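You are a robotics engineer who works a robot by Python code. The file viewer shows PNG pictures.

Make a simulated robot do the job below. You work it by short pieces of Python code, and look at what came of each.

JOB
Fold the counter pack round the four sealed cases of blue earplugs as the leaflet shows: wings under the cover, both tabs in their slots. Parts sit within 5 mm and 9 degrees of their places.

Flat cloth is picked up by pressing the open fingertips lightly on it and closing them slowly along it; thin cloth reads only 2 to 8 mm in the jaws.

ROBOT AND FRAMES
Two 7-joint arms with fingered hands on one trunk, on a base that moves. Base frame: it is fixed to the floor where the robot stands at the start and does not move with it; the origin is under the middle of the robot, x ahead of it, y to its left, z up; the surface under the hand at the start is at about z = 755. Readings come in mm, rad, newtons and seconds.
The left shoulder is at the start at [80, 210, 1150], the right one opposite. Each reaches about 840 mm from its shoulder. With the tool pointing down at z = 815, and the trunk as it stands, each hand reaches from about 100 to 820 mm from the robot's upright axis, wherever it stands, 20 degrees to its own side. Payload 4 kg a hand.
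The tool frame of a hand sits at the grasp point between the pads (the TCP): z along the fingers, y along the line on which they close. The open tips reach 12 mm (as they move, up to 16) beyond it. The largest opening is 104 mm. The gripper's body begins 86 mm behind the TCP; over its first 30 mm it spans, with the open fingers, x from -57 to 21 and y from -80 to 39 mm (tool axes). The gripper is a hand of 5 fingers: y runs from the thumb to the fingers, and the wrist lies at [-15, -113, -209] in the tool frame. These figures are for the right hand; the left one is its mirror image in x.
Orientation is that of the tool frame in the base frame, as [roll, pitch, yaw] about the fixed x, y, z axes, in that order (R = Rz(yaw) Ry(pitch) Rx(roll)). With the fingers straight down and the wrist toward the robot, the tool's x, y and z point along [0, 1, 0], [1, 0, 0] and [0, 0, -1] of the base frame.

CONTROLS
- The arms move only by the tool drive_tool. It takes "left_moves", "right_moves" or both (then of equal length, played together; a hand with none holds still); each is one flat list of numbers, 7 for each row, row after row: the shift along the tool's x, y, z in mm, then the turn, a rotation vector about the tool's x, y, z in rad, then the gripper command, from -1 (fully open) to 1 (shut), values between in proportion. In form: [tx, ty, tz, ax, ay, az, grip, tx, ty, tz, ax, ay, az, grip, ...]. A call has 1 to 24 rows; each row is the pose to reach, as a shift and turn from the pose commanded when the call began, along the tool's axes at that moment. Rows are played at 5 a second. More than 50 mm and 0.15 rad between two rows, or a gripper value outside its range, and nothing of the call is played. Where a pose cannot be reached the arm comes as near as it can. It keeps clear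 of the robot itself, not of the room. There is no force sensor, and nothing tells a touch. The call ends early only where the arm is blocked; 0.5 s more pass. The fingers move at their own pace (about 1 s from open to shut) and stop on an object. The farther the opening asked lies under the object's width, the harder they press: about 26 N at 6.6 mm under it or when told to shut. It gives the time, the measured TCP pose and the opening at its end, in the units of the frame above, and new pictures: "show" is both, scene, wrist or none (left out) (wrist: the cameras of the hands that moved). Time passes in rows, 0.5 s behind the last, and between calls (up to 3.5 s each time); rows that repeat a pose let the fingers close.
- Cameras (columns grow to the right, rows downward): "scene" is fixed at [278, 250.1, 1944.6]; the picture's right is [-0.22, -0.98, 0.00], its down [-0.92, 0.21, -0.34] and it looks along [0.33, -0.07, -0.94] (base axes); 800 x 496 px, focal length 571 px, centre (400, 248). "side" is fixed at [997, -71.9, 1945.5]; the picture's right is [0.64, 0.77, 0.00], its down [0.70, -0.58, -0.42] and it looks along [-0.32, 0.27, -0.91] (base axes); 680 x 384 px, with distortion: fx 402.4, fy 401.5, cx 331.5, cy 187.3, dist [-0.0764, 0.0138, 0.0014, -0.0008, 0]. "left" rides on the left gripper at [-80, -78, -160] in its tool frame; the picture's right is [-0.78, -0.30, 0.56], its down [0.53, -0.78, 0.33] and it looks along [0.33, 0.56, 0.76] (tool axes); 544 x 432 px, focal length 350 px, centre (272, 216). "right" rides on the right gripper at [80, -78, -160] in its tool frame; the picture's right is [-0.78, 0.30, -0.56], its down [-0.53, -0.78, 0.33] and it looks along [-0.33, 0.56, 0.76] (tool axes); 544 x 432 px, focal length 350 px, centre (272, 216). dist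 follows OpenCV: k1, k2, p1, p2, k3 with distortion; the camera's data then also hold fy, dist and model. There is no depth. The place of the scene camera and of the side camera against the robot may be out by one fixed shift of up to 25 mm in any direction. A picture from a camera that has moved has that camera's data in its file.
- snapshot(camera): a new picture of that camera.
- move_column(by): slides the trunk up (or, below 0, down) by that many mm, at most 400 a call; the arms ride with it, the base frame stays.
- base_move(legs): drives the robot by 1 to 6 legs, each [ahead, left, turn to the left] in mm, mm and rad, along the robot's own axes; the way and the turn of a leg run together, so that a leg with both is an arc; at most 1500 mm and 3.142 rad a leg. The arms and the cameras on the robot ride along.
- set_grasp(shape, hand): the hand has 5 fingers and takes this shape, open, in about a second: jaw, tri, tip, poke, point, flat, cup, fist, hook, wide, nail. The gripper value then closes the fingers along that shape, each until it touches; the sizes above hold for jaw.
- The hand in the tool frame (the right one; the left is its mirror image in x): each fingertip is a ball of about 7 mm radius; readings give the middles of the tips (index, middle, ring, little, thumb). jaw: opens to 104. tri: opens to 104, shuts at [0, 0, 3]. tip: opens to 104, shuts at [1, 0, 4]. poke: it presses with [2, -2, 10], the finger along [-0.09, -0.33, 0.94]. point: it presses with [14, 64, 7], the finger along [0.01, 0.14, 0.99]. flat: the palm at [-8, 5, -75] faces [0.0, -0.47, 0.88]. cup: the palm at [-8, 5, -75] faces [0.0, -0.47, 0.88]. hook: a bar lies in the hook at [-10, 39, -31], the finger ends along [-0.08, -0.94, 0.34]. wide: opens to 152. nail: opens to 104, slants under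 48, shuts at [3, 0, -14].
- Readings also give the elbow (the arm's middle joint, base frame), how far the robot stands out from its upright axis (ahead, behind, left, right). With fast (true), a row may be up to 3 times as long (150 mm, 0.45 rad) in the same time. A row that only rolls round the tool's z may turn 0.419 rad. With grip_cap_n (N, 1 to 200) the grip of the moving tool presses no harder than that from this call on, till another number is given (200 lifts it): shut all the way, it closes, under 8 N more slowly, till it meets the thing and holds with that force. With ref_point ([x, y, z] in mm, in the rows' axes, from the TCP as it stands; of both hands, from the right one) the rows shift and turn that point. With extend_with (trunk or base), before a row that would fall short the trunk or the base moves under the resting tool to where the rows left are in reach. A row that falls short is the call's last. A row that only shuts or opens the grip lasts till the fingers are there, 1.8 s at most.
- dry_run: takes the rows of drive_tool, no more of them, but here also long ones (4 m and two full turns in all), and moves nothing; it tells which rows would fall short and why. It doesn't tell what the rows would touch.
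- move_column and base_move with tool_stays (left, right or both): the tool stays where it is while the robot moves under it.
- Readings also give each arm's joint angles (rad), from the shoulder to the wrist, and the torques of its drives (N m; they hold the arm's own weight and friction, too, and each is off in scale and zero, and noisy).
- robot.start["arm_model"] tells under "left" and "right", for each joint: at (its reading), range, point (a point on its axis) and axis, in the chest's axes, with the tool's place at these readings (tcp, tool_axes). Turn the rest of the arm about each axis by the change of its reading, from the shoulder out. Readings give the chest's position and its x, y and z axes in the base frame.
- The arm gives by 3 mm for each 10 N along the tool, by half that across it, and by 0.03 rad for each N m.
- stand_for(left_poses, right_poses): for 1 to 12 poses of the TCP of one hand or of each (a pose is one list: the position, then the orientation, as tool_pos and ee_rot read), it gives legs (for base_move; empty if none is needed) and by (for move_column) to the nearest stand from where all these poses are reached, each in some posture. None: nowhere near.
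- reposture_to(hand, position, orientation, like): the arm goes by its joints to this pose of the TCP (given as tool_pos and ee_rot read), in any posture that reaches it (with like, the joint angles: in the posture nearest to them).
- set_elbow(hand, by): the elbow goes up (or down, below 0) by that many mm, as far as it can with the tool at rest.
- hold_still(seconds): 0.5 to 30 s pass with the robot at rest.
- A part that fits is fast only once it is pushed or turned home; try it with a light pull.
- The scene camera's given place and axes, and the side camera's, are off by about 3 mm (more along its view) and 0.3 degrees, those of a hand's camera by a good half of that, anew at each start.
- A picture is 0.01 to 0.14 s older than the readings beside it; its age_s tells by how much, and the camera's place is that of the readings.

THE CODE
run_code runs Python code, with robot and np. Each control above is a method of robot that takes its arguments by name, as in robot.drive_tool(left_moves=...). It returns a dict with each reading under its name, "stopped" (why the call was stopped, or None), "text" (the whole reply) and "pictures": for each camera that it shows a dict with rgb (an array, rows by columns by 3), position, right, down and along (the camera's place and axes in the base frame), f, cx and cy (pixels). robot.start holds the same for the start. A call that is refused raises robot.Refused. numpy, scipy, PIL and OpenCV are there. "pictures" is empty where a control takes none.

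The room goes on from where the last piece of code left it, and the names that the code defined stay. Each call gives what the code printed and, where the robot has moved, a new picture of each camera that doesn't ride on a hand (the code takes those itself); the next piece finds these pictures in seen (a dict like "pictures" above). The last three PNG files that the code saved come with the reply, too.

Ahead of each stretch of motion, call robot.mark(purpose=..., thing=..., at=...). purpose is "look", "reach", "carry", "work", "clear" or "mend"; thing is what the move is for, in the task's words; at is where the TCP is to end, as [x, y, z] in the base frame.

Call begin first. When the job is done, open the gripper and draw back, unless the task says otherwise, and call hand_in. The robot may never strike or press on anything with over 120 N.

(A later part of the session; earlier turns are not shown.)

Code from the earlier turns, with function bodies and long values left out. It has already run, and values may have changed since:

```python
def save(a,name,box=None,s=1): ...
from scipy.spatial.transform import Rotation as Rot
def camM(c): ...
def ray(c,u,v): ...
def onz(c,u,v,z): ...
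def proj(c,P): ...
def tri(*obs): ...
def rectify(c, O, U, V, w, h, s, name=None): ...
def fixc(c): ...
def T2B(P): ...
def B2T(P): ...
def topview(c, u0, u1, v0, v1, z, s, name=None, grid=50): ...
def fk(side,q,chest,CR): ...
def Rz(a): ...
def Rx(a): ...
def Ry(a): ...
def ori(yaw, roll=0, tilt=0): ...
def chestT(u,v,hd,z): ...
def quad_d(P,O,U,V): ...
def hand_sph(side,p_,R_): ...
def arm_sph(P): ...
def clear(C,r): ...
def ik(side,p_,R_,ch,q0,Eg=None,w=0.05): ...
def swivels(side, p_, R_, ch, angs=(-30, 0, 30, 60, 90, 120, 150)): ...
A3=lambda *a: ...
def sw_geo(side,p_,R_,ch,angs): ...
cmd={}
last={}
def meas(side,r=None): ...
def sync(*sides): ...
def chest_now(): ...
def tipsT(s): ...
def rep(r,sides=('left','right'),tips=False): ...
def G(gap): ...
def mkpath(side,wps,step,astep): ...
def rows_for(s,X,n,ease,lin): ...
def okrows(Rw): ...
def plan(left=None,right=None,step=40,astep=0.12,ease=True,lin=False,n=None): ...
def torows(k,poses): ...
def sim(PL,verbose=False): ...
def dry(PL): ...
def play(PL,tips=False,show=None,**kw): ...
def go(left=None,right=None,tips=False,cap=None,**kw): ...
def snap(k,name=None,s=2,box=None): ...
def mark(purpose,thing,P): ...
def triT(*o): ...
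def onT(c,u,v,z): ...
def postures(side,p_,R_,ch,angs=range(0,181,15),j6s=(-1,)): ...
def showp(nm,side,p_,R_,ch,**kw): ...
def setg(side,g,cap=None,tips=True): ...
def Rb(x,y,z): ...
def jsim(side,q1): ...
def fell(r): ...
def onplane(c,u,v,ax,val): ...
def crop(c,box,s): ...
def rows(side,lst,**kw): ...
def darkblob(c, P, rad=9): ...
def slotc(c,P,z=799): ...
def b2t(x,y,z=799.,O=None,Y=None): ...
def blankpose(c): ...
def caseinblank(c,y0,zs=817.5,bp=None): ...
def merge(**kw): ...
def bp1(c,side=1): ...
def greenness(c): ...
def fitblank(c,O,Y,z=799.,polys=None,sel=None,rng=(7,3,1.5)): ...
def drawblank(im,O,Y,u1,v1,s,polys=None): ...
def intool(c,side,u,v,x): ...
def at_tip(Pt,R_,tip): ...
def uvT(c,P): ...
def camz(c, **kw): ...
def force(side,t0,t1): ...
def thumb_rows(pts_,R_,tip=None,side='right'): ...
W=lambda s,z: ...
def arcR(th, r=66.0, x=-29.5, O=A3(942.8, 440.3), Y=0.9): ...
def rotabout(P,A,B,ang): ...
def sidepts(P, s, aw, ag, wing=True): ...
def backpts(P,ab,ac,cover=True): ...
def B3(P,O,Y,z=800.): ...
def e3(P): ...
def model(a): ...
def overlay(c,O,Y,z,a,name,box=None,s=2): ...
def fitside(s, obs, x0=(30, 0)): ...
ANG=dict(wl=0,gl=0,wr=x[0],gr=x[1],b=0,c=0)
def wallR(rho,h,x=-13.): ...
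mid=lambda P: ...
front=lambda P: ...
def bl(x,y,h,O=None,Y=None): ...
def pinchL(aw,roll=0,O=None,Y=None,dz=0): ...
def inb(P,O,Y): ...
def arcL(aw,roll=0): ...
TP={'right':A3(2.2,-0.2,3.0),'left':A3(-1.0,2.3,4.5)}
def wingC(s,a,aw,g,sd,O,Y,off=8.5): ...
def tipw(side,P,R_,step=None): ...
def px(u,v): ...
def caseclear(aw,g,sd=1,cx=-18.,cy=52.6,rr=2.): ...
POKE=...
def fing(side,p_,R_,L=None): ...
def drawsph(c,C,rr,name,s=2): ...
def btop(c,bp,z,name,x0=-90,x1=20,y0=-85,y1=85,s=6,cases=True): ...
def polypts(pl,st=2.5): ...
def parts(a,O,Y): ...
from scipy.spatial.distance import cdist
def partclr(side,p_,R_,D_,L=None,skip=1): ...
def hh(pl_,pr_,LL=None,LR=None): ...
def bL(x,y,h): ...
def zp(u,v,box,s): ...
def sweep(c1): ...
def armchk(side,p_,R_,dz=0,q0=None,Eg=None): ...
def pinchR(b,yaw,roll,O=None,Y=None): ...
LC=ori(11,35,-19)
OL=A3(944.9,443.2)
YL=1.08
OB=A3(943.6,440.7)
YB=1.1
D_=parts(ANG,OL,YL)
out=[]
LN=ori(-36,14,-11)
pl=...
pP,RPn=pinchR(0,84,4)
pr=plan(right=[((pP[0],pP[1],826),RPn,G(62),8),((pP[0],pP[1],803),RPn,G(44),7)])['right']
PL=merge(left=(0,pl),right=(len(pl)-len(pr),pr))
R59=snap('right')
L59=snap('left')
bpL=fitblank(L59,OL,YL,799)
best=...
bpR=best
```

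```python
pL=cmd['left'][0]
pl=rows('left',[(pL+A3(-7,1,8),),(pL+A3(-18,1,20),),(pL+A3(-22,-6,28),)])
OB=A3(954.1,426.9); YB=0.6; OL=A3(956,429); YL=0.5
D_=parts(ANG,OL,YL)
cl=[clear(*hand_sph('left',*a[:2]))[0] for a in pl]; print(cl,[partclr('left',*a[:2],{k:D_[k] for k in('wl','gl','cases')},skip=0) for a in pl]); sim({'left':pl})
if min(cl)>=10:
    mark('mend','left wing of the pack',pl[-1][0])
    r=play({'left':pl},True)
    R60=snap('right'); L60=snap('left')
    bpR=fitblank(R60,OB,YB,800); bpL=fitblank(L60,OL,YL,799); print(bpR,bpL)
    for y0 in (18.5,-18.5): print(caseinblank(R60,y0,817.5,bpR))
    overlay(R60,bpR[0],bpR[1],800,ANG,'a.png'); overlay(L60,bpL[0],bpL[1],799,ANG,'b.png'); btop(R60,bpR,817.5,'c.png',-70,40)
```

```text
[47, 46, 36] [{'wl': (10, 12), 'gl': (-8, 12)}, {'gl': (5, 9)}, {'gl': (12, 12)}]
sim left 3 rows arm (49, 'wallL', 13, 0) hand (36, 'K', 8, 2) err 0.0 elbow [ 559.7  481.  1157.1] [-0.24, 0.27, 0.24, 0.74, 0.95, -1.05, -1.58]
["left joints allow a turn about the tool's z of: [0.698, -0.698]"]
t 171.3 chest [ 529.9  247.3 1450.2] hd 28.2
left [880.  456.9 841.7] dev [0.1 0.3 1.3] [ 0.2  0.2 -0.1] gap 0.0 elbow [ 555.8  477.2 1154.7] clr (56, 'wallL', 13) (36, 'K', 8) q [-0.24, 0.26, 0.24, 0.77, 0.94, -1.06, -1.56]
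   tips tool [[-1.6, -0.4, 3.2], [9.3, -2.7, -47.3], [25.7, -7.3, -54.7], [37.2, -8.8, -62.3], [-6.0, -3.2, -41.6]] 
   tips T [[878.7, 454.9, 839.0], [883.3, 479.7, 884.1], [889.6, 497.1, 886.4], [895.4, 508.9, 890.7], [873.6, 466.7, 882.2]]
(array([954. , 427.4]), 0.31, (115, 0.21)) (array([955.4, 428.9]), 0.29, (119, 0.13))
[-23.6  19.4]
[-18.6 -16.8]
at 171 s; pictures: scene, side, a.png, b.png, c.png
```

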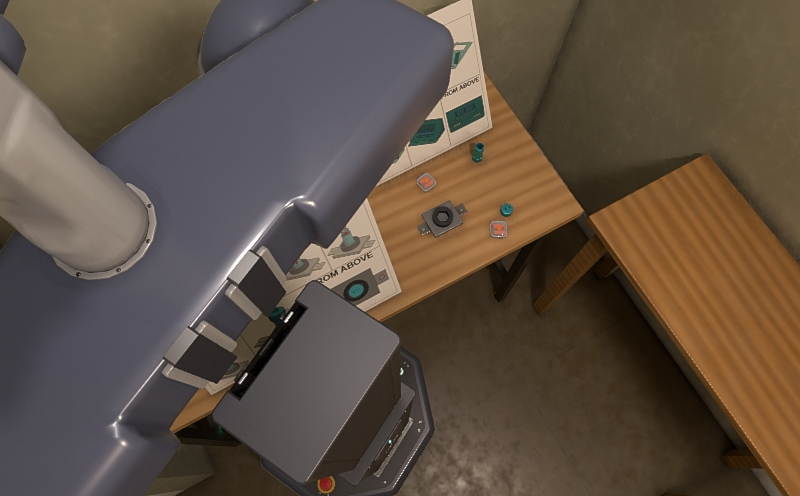

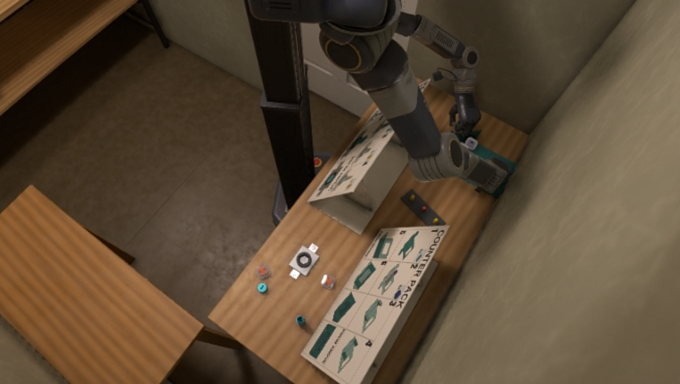

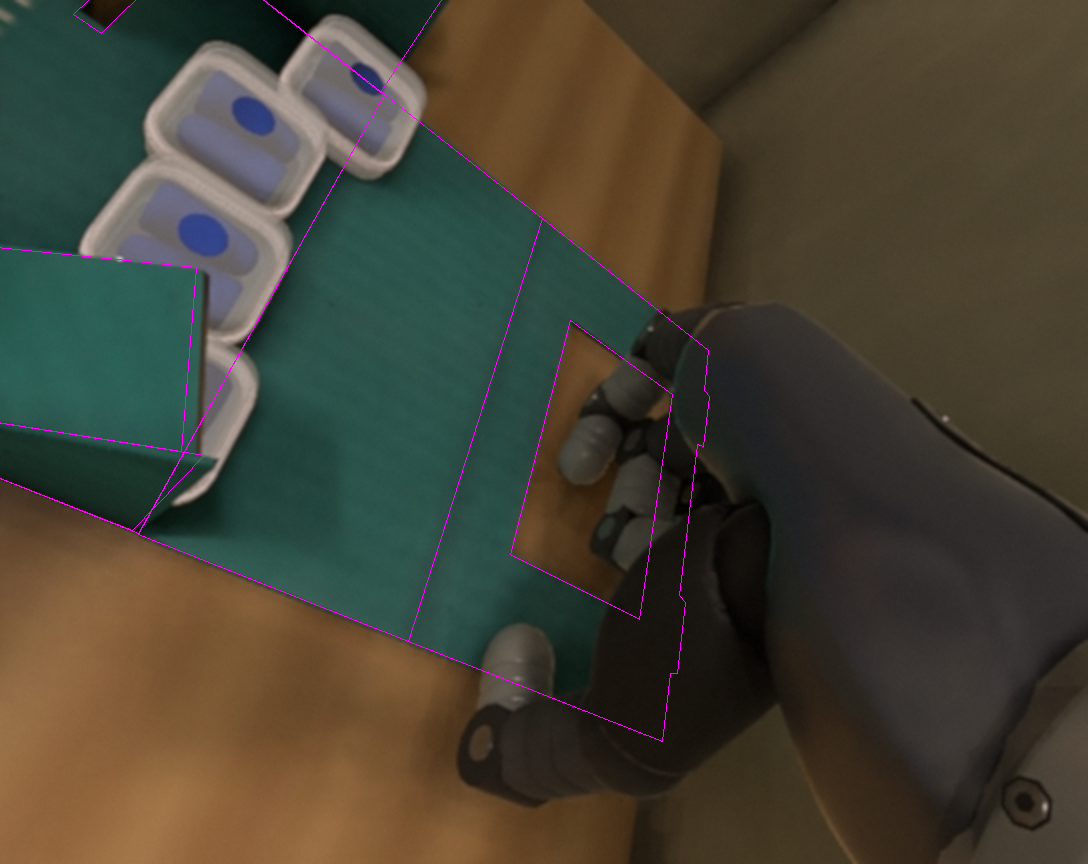

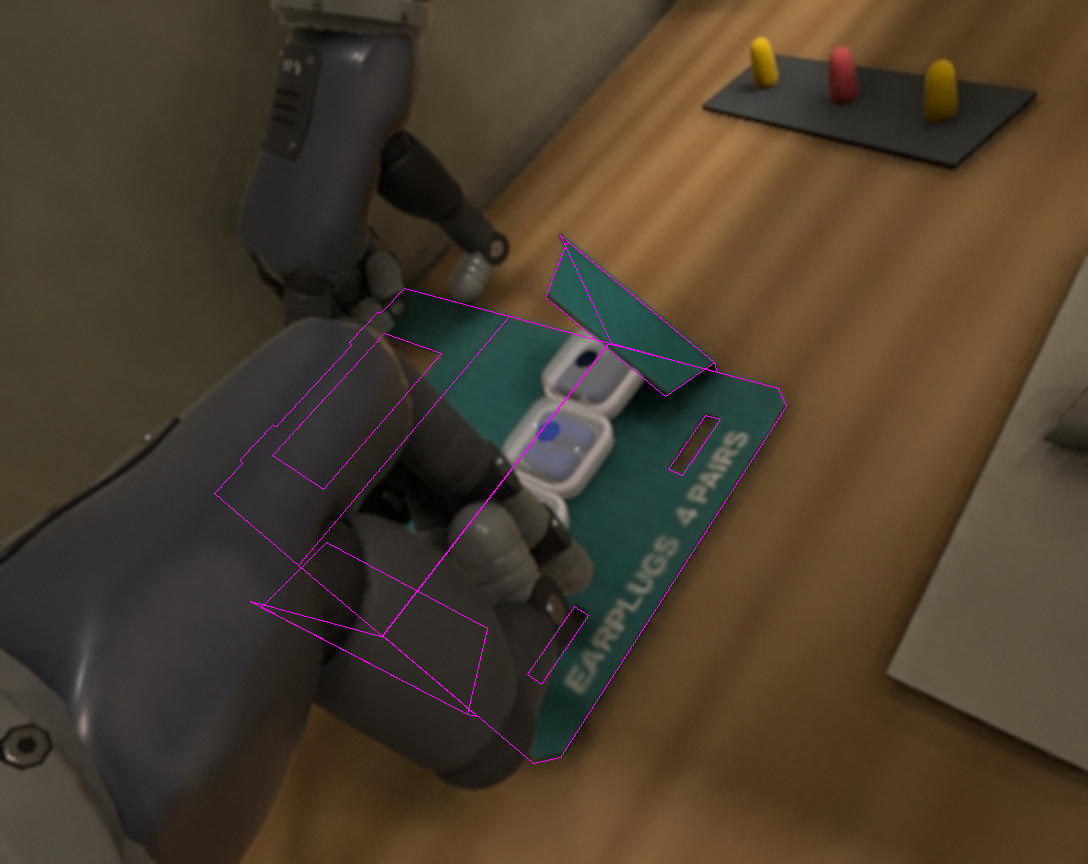

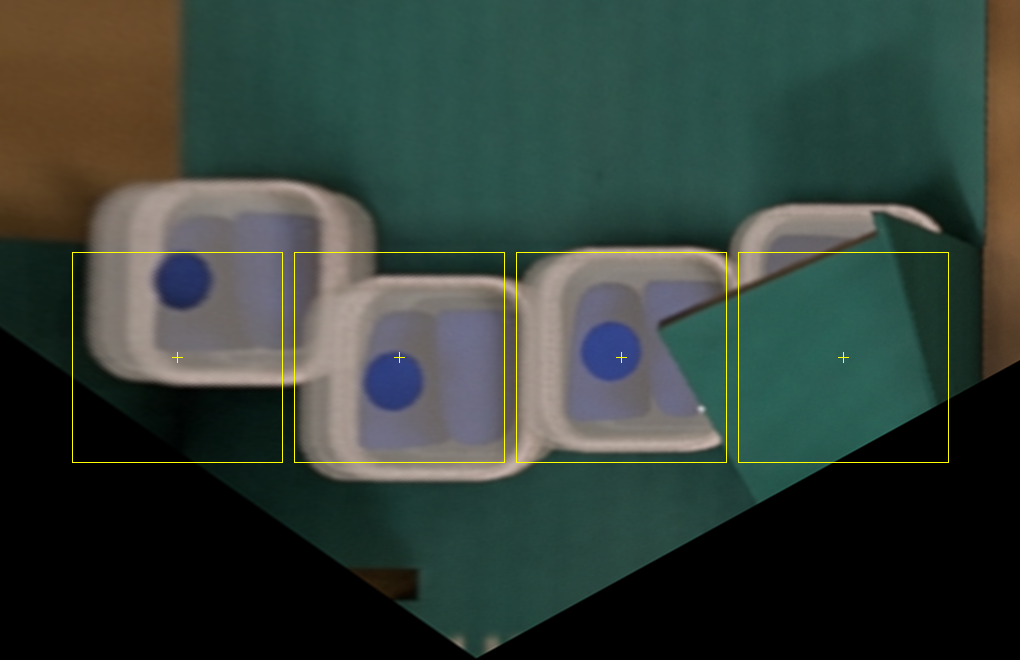

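```python
OB=A3(954.0,427.4); YB=0.3; OL=A3(955.4,428.9); YL=0.3; TP['left']=A3(-2,-0.2,3)
ANG.update(wl=79,gl=76)
D_=parts(ANG,OL,YL); out=[]
def wclr(side,w,D_,L=None,keys=('wl','gl','wr','gr')):
    C,rr=fing(side,*w[:2],L); return round(min((cdist(C,D_[k]).min(1)-rr).min() for k in keys))
for yaw in range(-75,-20,10):
  for roll in range(-21,20,8):
    for tilt in (-3,-11,-19,-28):
        R_=ori(yaw,roll,tilt); w=tipw('left',bL(-44.3,19,13),R_); C,rr=fing('left',*w[:2])
        cw=wclr('left',w,D_); cc=(cdist(C[1:],D_['cases']).min(1)-rr[1:]).min(); hk=clear(*hand_sph('left',*w[:2]))[0]
        if cw>6 and hk>=20 and cc>2: out.append((round(np.degrees(Rot.from_matrix(R_@LN.T).magnitude())),(yaw,roll,tilt),cw,round(cc),hk))
for o in sorted(out)[:14]: print(o,armchk('left',*tipw('left',bL(-44.3,19,13),ori(*o[1]))[:2])[:2])
```

```text
(12, (-45, 11, -3), 8, 4, 61) (np.float64(0.0), (62, 'K', 10))
(13, (-45, 19, -3), 8, 3, 56) (np.float64(4.8), (60, 'wallL', 13))
(16, (-45, 3, -3), 10, 5, 43) (np.float64(0.0), (50, 'K', 11))
(19, (-55, 11, -11), 9, 5, 48) (np.float64(5.8), (52, 'wallL', 13))
(19, (-45, -5, -11), 11, 6, 30) (np.float64(0.0), (53, 'K', 11))
(20, (-55, 3, -11), 10, 6, 64) (np.float64(0.0), (65, 'wallL', 13))
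(20, (-55, 11, -3), 13, 4, 70) (np.float64(0.1), (71, 'wallL', 13))
(21, (-55, 19, -11), 8, 4, 33) (np.float64(30.3), (49, 'wallL', 13))
(21, (-35, -5, -3), 9, 5, 33) (np.float64(0.0), (27, 'K', 12))
(22, (-55, 3, -3), 15, 5, 56) (np.float64(0.0), (57, 'K', 10))
(22, (-55, 19, -3), 11, 3, 54) (np.float64(21.6), (65, 'wallL', 13))
(22, (-45, -5, -3), 15, 5, 31) (np.float64(0.0), (38, 'K', 11))
(24, (-55, -5, -19), 9, 7, 58) (np.float64(0.0), (62, 'wallL', 13))
(24, (-55, -5, -11), 13, 6, 47) (np.float64(0.0), (62, 'K', 11))
at 171 s; pictures: none, as the robot has not moved
```

```python
LN2=ori(-54,0,-9)
pl=plan(left=[tipw('left',bL(-64,16,30),LN2,14),tipw('left',bL(-54,19,13),LN2,12)])['left']
pl+=rows('left',[tipw('left',bL(x,y,h),LN2) for x,y,h in ((-48,19.2,11.5),(-44,19.2,11.5),(-44,19.2,11.5),(-51,15,12),(-55,11,8),(-55,11,4.5))])
pdr=rows('left',[tipw('left',bL(-55,11,4.5)+A3(-19,14,0)*t,LN2) for t in (0.2,0.55,0.85,1)])
cw=[wclr('left',a,D_) for a in pl]; cl=[clear(*hand_sph('left',*a[:2]))[0] for a in pl+pdr]; print(cw,cl); sim({'left':pl+pdr})
if min(cw)>=6 and min(cl)>=20:
    mark('mend','second blue case and the blank',pdr[-1][0])
    r=play({'left':pl+pdr},True)
    R61=snap('right'); L61=snap('left')
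    best=None
    for du in (-19,-14,-9):
        for dv in (6,11,15):
            b=fitblank(L61,OL+A3(du,dv),YL,799)
            if b[2][0]>20 and (best is None or b[2][0]>best[2][0]): best=b
    bpL=best; bpR=fitblank(R61,bpL[0]-A3(1.5,1.5),bpL[1],800); print(bpR,bpL)
    for y0 in (18.5,-18.5): print(caseinblank(R61,y0,817.5,bpR))
    overlay(R61,bpR[0],bpR[1],800,ANG,'a.png'); overlay(L61,bpL[0],bpL[1],799,ANG,'b.png'); btop(R61,bpR,817.5,'c.png',-70,40)
```

```text
[14, 18, 22, 22, 18, 13, 11, 11, 11, 16, 19, 18] [35, 34, 34, 35, 41, 48, 52, 55, 55, 47, 43, 45, 44, 44, 44, 44]
sim left 16 rows arm (59, 'K', 11, 10) hand (34, 'K', 8, 1) err 0.0 elbow [ 576.7  485.2 1160.1] [-0.24, 0.33, 0.19, 0.6, 0.92, -0.98, -1.94]
["left joints allow a turn about the tool's z of: [0.524, -0.873]"]
t 174.9 chest [ 530.1  246.9 1449.7] hd 28.2
left [885.9 454.2 811.5] dev [ 3.1 -0.8  4. ] [-0.6 -0.3  0.3] gap 0.0 elbow [ 572.9  484.9 1158. ] clr (71, 'K', 11) (44, 'K', 8) q [-0.24, 0.32, 0.19, 0.63, 0.93, -0.99, -1.92]
   tips tool [[-2.0, 3.9, 3.6], [9.3, -2.7, -47.3], [25.7, -7.3, -54.7], [37.2, -8.8, -62.3], [-6.0, -3.2, -41.6]] 
   tips T [[886.9, 449.4, 808.6], [887.1, 468.3, 857.7], [896.9, 482.6, 864.2], [904.6, 491.7, 871.4], [875.1, 458.8, 852.0]]
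(array([946.2, 435.6]), 1.46, (124, 0.49)) (array([947.9, 436.6]), 0.99, (93, 0.15))
[-17.5  18.8]
[-19.7 -17.2]
at 175 s; pictures: scene, side, a.png, b.png, c.png
```

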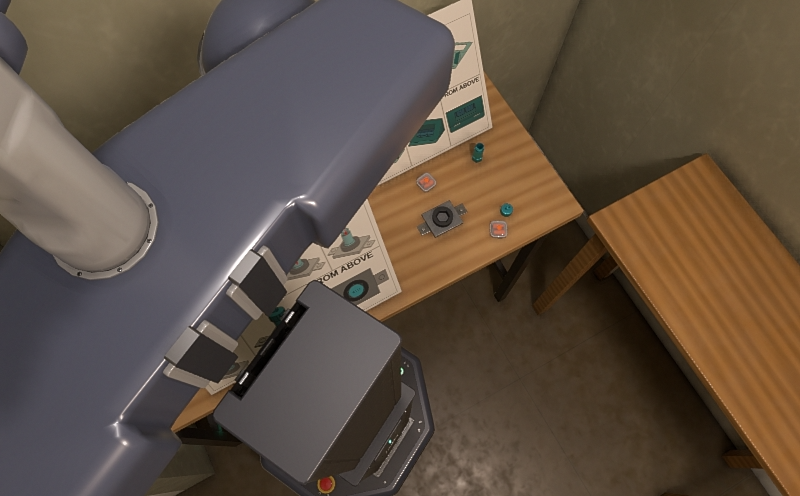

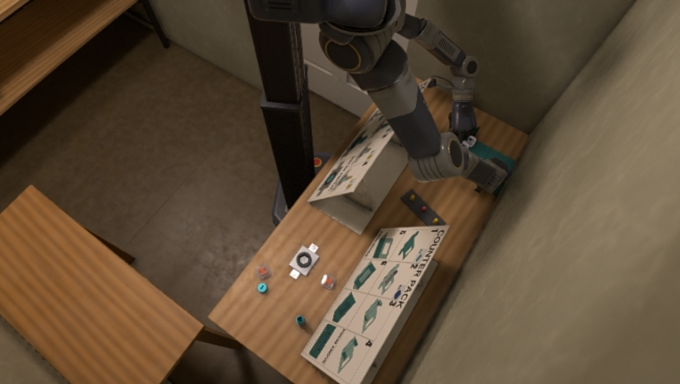

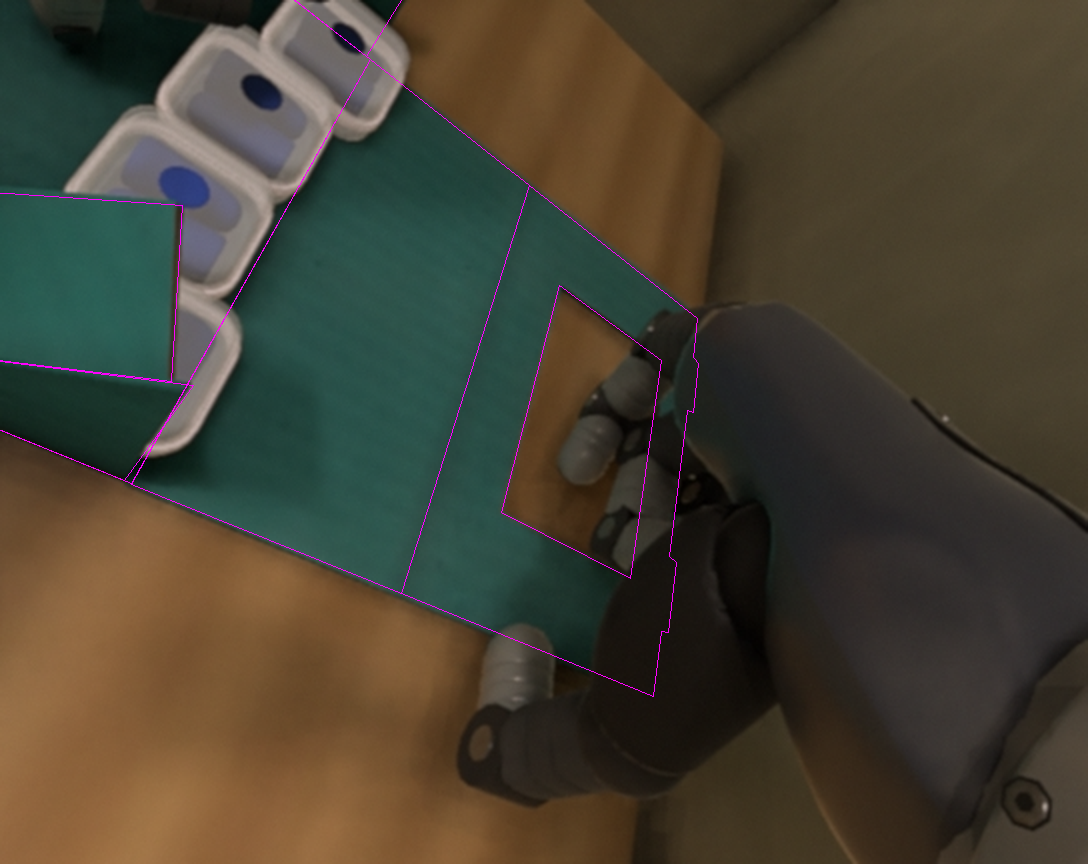

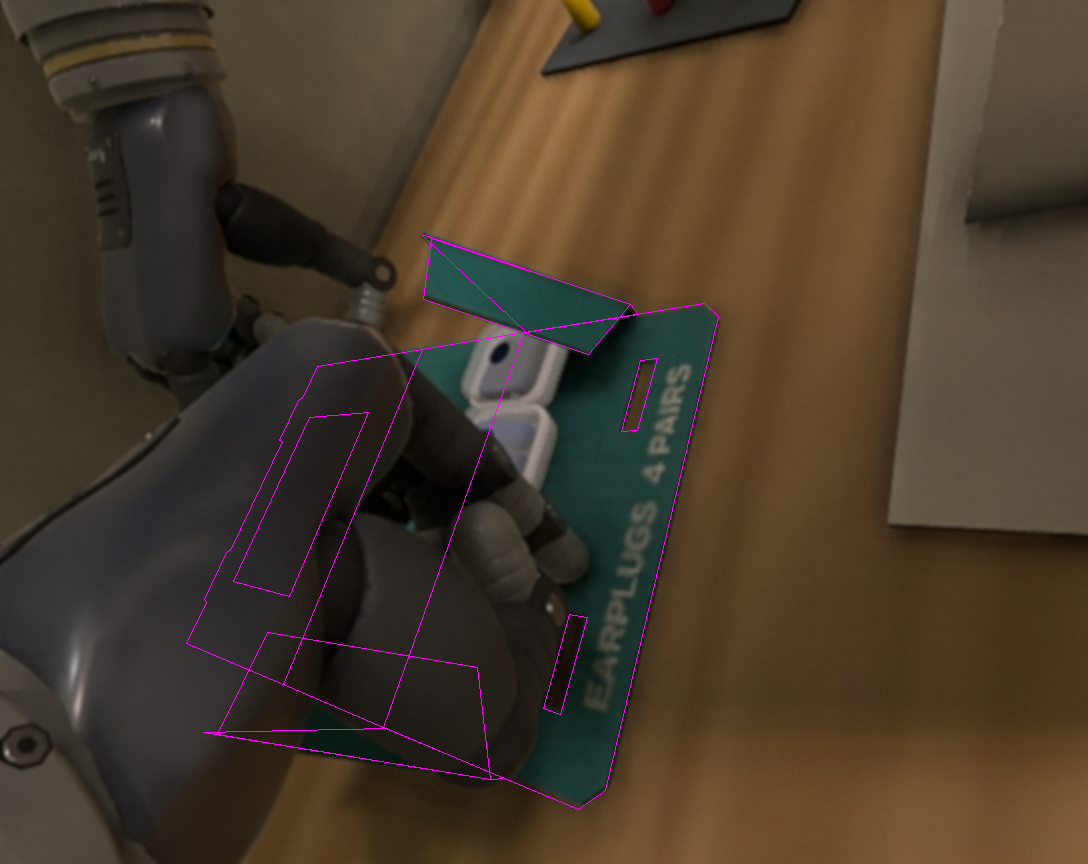

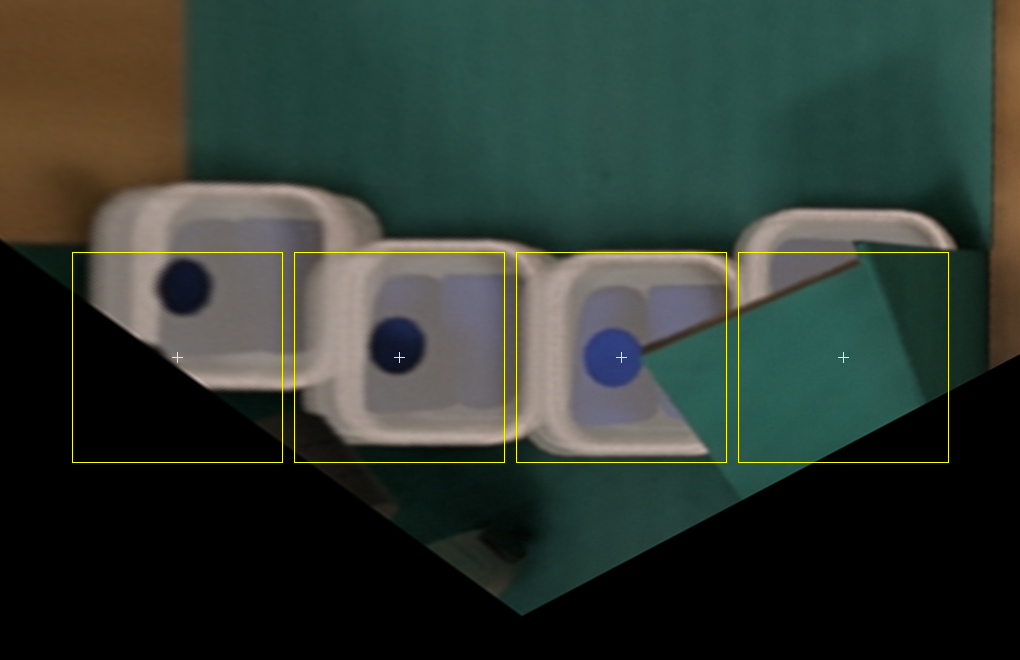

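```python
OB=A3(946.0,435.2); YB=1.1; OL=A3(947.3,437.0); YL=1.05
D_=parts(ANG,OL,YL); DR=parts(ANG,OB,YB); pL=cmd['left'][0]; pR=cmd['right'][0]
LC=ori(10,34,-19); TP['left']=A3(-3.2,-0.2,2.8)
pl=plan(left=[(pL+A3(3,-2,9),None,None,8),tipw('left',bL(-76,22,42),ori(-42,8,-9),20),tipw('left',bL(-90,48,44),ori(-12,25,-14),18),tipw('left',bL(-74,66,16),LC,14)])['left']
OPEN=[((0.7,56,3),7),((1,52,-12),8),((3,47,-32),10),((5,38,-50),11)]+POKE[4:14]+[((0,-57,2),8),((2,-58,-18),10),((5,-52,-40),12),((8,-45,-62),13),((3,-35,-90),20)]
RC=ori(91,-13,0)
pr=plan(right=[(pR+A3(-4,4,24),None,G(60),14),(bl(55,0,42),ori(89,-6,0),-1,22),(bl(29,1.5,32),RC,-1,18)])['right']
PL=merge(left=(0,pl),right=(len(pl)-len(pr),pr)); sim(PL)
cw=[wclr('left',a,D_) for a in pl]; cl=[clear(*hand_sph('left',*a[:2]))[0] for a in pl]; cr=[wclr('right',a,DR,OPEN) for a in pr]; ch_=[hh(a,b,None,OPEN)[0] for a,b in zip(PL['left'],PL['right'])]
print(cw,cl,cr,ch_)
w=(bl(5,1.5,14),RC); print('push end',partclr('right',*w,DR,OPEN,0),hh(pl[-1],w,None,OPEN),clear(*hand_sph('right',*w)),armchk('right',*w))
if min(cw)>=6 and min(cl)>=20 and min(cr)>6 and min(ch_)>15:
    mark('mend','outer blue cases',pr[-1][0])
    r=play(PL,True)
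    R62=snap('right'); L62=snap('left')
    bpR=fitblank(R62,OB,YB,800); bpL=fitblank(L62,OL,YL,799); print(bpR,bpL)
    for y0 in (18.5,-18.5): print(caseinblank(R62,y0,817.5,bpR))
    overlay(R62,bpR[0],bpR[1],800,ANG,'a.png'); overlay(L62,bpL[0],bpL[1],799,ANG,'b.png'); btop(R62,bpR,817.5,'c.png',-70,40)
```

```text
sim left 12 rows arm (33, 'wallL', 13, 7) hand (30, 'K', 8, 3) err 0.0 elbow [ 529.7  470.  1150.7] [-0.17, 0.16, 0.45, 0.56, 1.56, -0.89, -1.72]
sim right 12 rows arm (24, 'wallB', 13, 11) hand (14, 'wallB', 7, 0) err 0.0 elbow [ 910.3  153.2 1243.4] [0.15, 0.8, -1.79, 0.35, 2.47, -0.68, -1.47]
[16, 18, 17, 19, 20, 21, 27, 30, 32, 28, 21, 15] [43, 41, 34, 30, 33, 40, 33, 32, 34, 38, 41, 46] [68, 68, 64, 57, 47, 36, 27] [91, 91, 102, 112, 121, 129, 136, 136, 120, 103, 86, 74]
push end {'wl': (13, 0), 'wr': (10, 15), 'gr': (9, 16), 'b': (4, 14), 'base': (5, 14), 'cases': (0, 14)} (57, 5, 1) (45, 'wallB', 0) (np.float64(0.0), (48, 'wallB', 13), array([ 898.,  151., 1231.]), [0.14, 0.74, -1.75, 0.36, 2.43, -0.64, -1.49])
["left joints allow a turn about the tool's z of: [0.349, -0.524]", "right joints allow a turn about the tool's z of: [0.349, -0.175]"]
t 177.9 chest [ 528.6  247.6 1448.9] hd 28.2
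left [871.6 505.7 816.1] dev [ 0.2 -0.1 -0.5] [0.1 0.1 0. ] gap 0.0 elbow [ 522.3  474.9 1152.1] clr (48, 'wallL', 13) (46, 'K', 8) q [-0.17, 0.15, 0.43, 0.58, 1.57, -0.89, -1.71]
   tips tool [[-3.7, -0.1, 2.9], [9.3, -2.7, -47.3], [25.7, -7.3, -54.7], [37.2, -8.8, -62.3], [-6.0, -3.2, -41.6]] 
   tips T [[872.4, 501.1, 815.7], [852.3, 536.9, 847.5], [845.9, 553.8, 843.2], [842.1, 567.2, 842.6], [853.4, 521.0, 850.9]]
right [975.2 438.1 833.2] dev [0.3 0.8 1.2] [0.  0.3 0.1] gap 94.8 elbow [ 907.1  148.6 1242.7] clr (25, 'wallB', 13) (20, 'wallB', 0) q [0.16, 0.79, -1.76, 0.36, 2.43, -0.69, -1.46]
   tips tool [[1.6, 56.4, 2.9], [-8.8, -2.7, -46.7], [-24.5, -6.6, -55.4], [-36.3, -8.5, -61.8], [0.3, -58.6, 1.4]] 
   tips T [[971.9, 494.4, 830.8], [994.6, 435.7, 876.6], [1011.9, 432.2, 881.5], [1024.9, 430.5, 885.0], [975.7, 379.5, 831.9]]
(array([941.7, 438.4]), 0.62, (130, 0.18)) (array([943. , 442.7]), 0.45, (176, 0.29))
[-17.7  18.4]
[-19.4 -17.7]
at 178 s; pictures: scene, side, a.png, b.png, c.png
```

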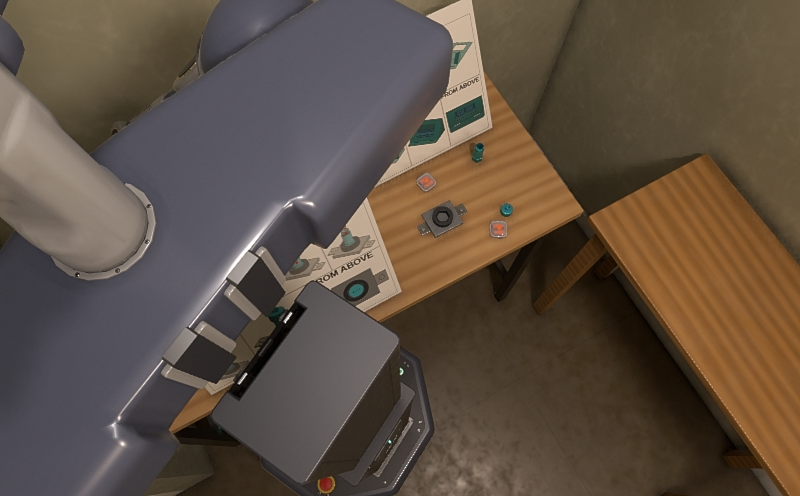

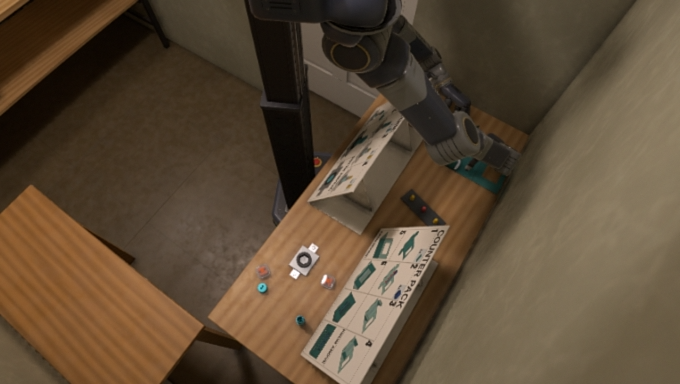

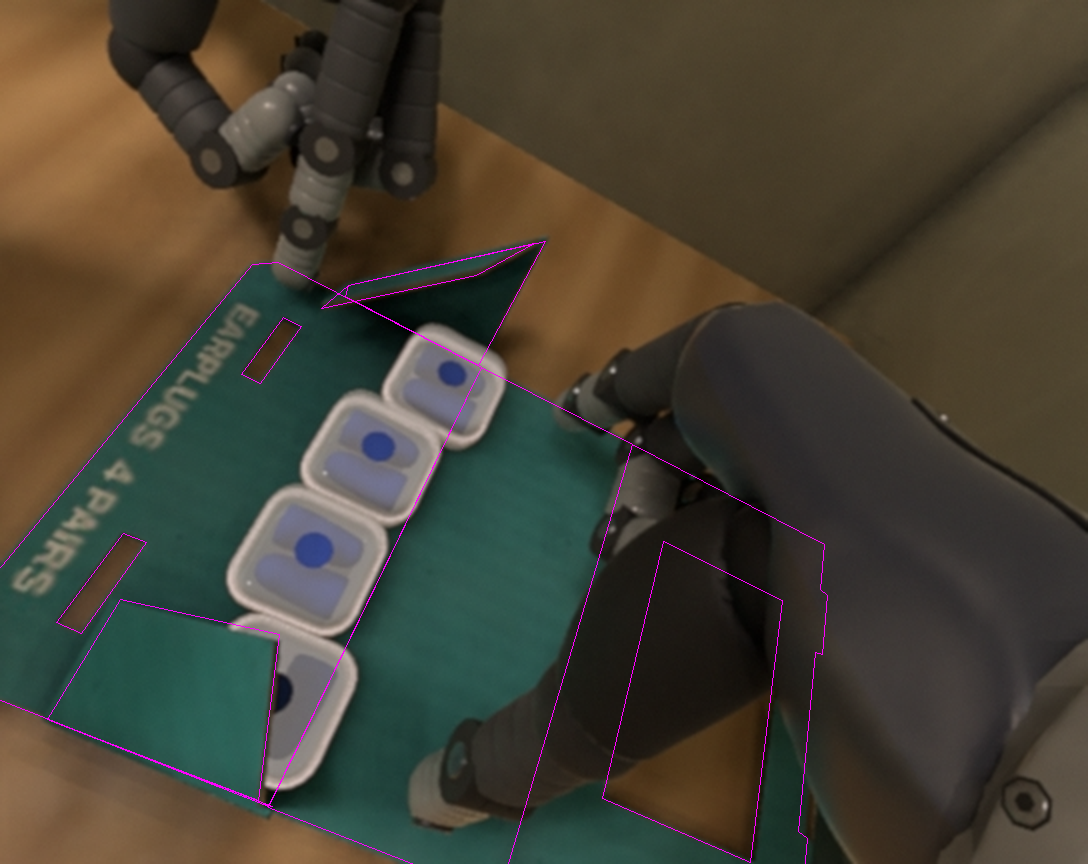

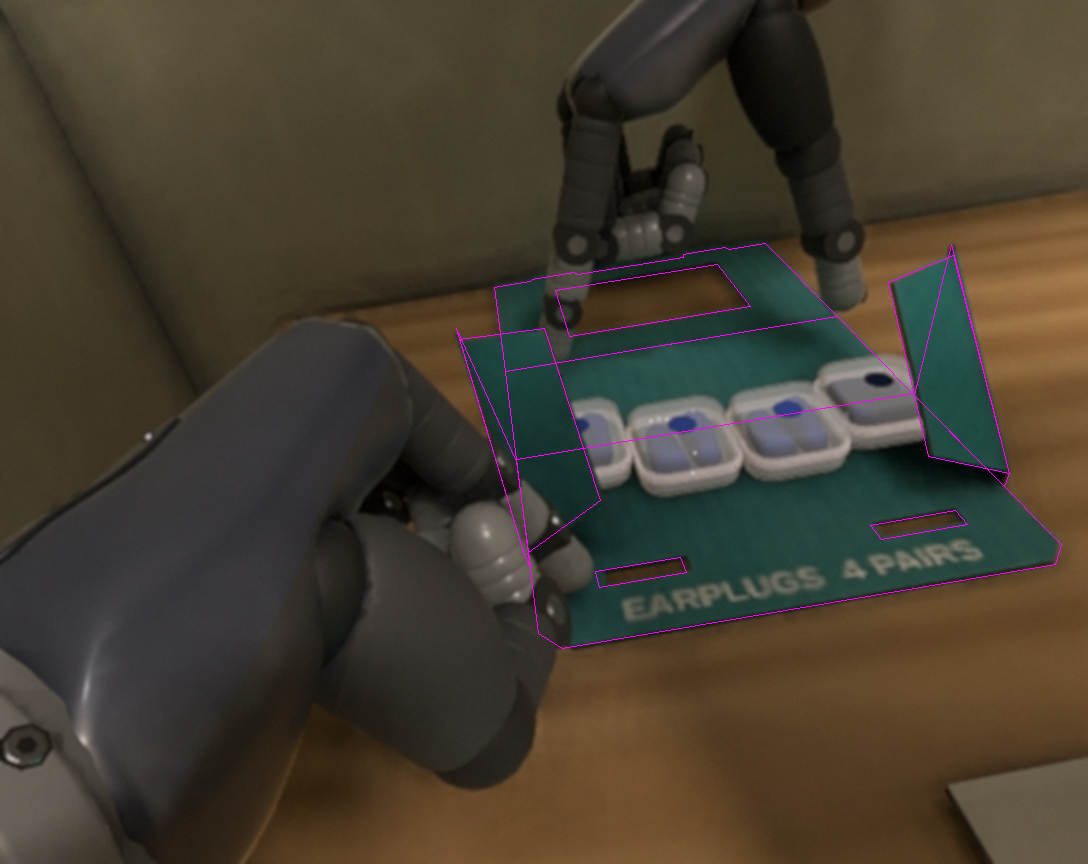

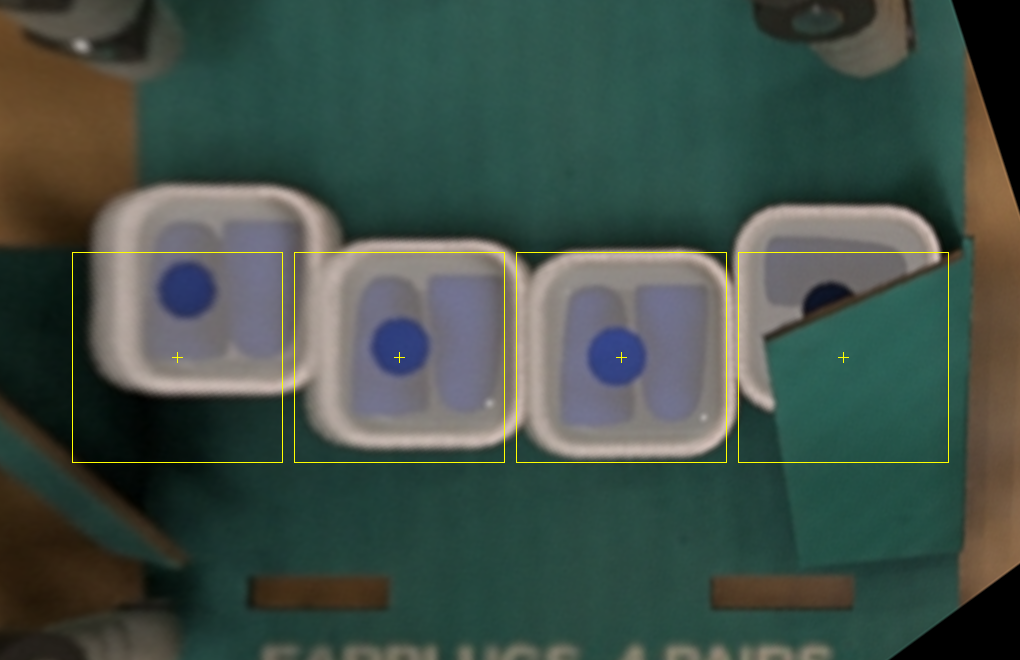

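```python
OB=A3(941.7,438.4); YB=0.6; OL=A3(943.0,442.3); YL=0.5; TP['left']=A3(-3.7,-0.1,2.9)
D_=parts(ANG,OL,YL); DR=parts(ANG,OB,YB)
RC=ori(89.8,-13,0)
pl=rows('left',[tipw('left',bL(-71,64,h),LC) for h in (10,6,3.5)])
pr=rows('right',[(bl(27,0.7,22),RC,G(93)),(bl(22,0.7,13),RC),(bl(16,0.7,12),RC),(bl(11,0.7,12),RC),(bl(7.3,0.7,12),RC)])
PL=merge(left=(0,pl),right=(0,pr)); sim(PL)
print([wclr('left',a,D_) for a in pl],[wclr('right',a,DR,OPEN) for a in pr])
mark('mend','outer blue cases',pr[-1][0])
tq0=last['r']['left_joint torques']
r=play(PL,True); print(force('left',tq0,last['r']['left_joint torques']))
R63=snap('right'); L63=snap('left')
bpR=fitblank(R63,OB,YB,800); bpL=fitblank(L63,OL,YL,799); print(bpR,bpL)
for y0 in (55.5,18.5,-18.5): print(caseinblank(R63,y0,817.5,bpR))
print(caseinblank(L63,-55.5,816.5,bpL),caseinblank(L63,-18.5,816.5,bpL))
overlay(R63,bpR[0],bpR[1],800,ANG,'a.png'); overlay(L63,bpL[0],bpL[1],799,ANG,'b.png'); btop(R63,bpR,817.5,'c.png',-70,40)
```

```text
sim left 5 rows arm (43, 'wallL', 13, 0) hand (41, 'wallL', 0, 0) err 0.0 elbow [ 544.7  479.9 1152. ] [-0.09, 0.22, 0.45, 0.44, 1.54, -0.92, -1.8]
sim right 5 rows arm (32, 'wallB', 13, 0) hand (30, 'wallB', 0, 0) err 0.0 elbow [ 895.5  151.9 1229.5] [0.14, 0.74, -1.75, 0.36, 2.44, -0.62, -1.48]
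[12, 11, 10] [25, 20, 16, 12, 10]
["left joints allow a turn about the tool's z of: [0.175, -0.524]", "right joints allow a turn about the tool's z of: [0.349, -0.175]"]
t 179.5 chest [ 528.3  245.5 1450.4] hd 28.2
left [871.1 510.1 810. ] dev [ 0.5 -0.2  6.2] [-0.1 -0.4 -0.3] gap 0.0 elbow [ 539.5  479.5 1150.4] clr (44, 'wallL', 13) (40, 'wallL', 0) q [-0.1, 0.2, 0.45, 0.47, 1.54, -0.93, -1.78]
   tips tool [[-1.9, -0.6, 2.9], [9.3, -2.7, -47.3], [25.7, -7.3, -54.7], [37.2, -8.8, -62.3], [-6.0, -3.2, -41.6]] 
   tips T [[871.5, 507.0, 808.5], [851.6, 541.5, 841.1], [845.4, 558.5, 836.7], [841.7, 571.8, 836.0], [852.6, 525.6, 844.6]]
right [949.3 439.7 813.5] dev [0.3 0.5 1.5] [-0.   0.3  0.3] gap 94.7 elbow [ 895.2  150.7 1231.3] clr (51, 'wallB', 13) (48, 'wallB', 0) q [0.14, 0.74, -1.73, 0.36, 2.42, -0.63, -1.48]
   tips tool [[1.3, 53.8, 4.2], [-8.8, -2.7, -46.7], [-24.5, -6.6, -55.4], [-36.3, -8.5, -61.8], [-0.2, -53.4, 3.4]] 
   tips T [[947.0, 493.5, 809.7], [968.6, 437.1, 856.9], [985.9, 433.2, 861.8], [998.9, 431.3, 865.3], [948.8, 386.3, 810.2]]
[-2.7 -3.8 17.1]
(array([941.1, 439.7]), 0.46, (96, 0.12)) (array([941.6, 439.9]), 0.18, (123, 0.3))
[-17.7  54.4]
[-17.5  18.5]
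[-19.1 -17.8]
[-19.4 -52.9] [-19.7 -18.1]
at 180 s; pictures: scene, side, a.png, b.png, c.png
```

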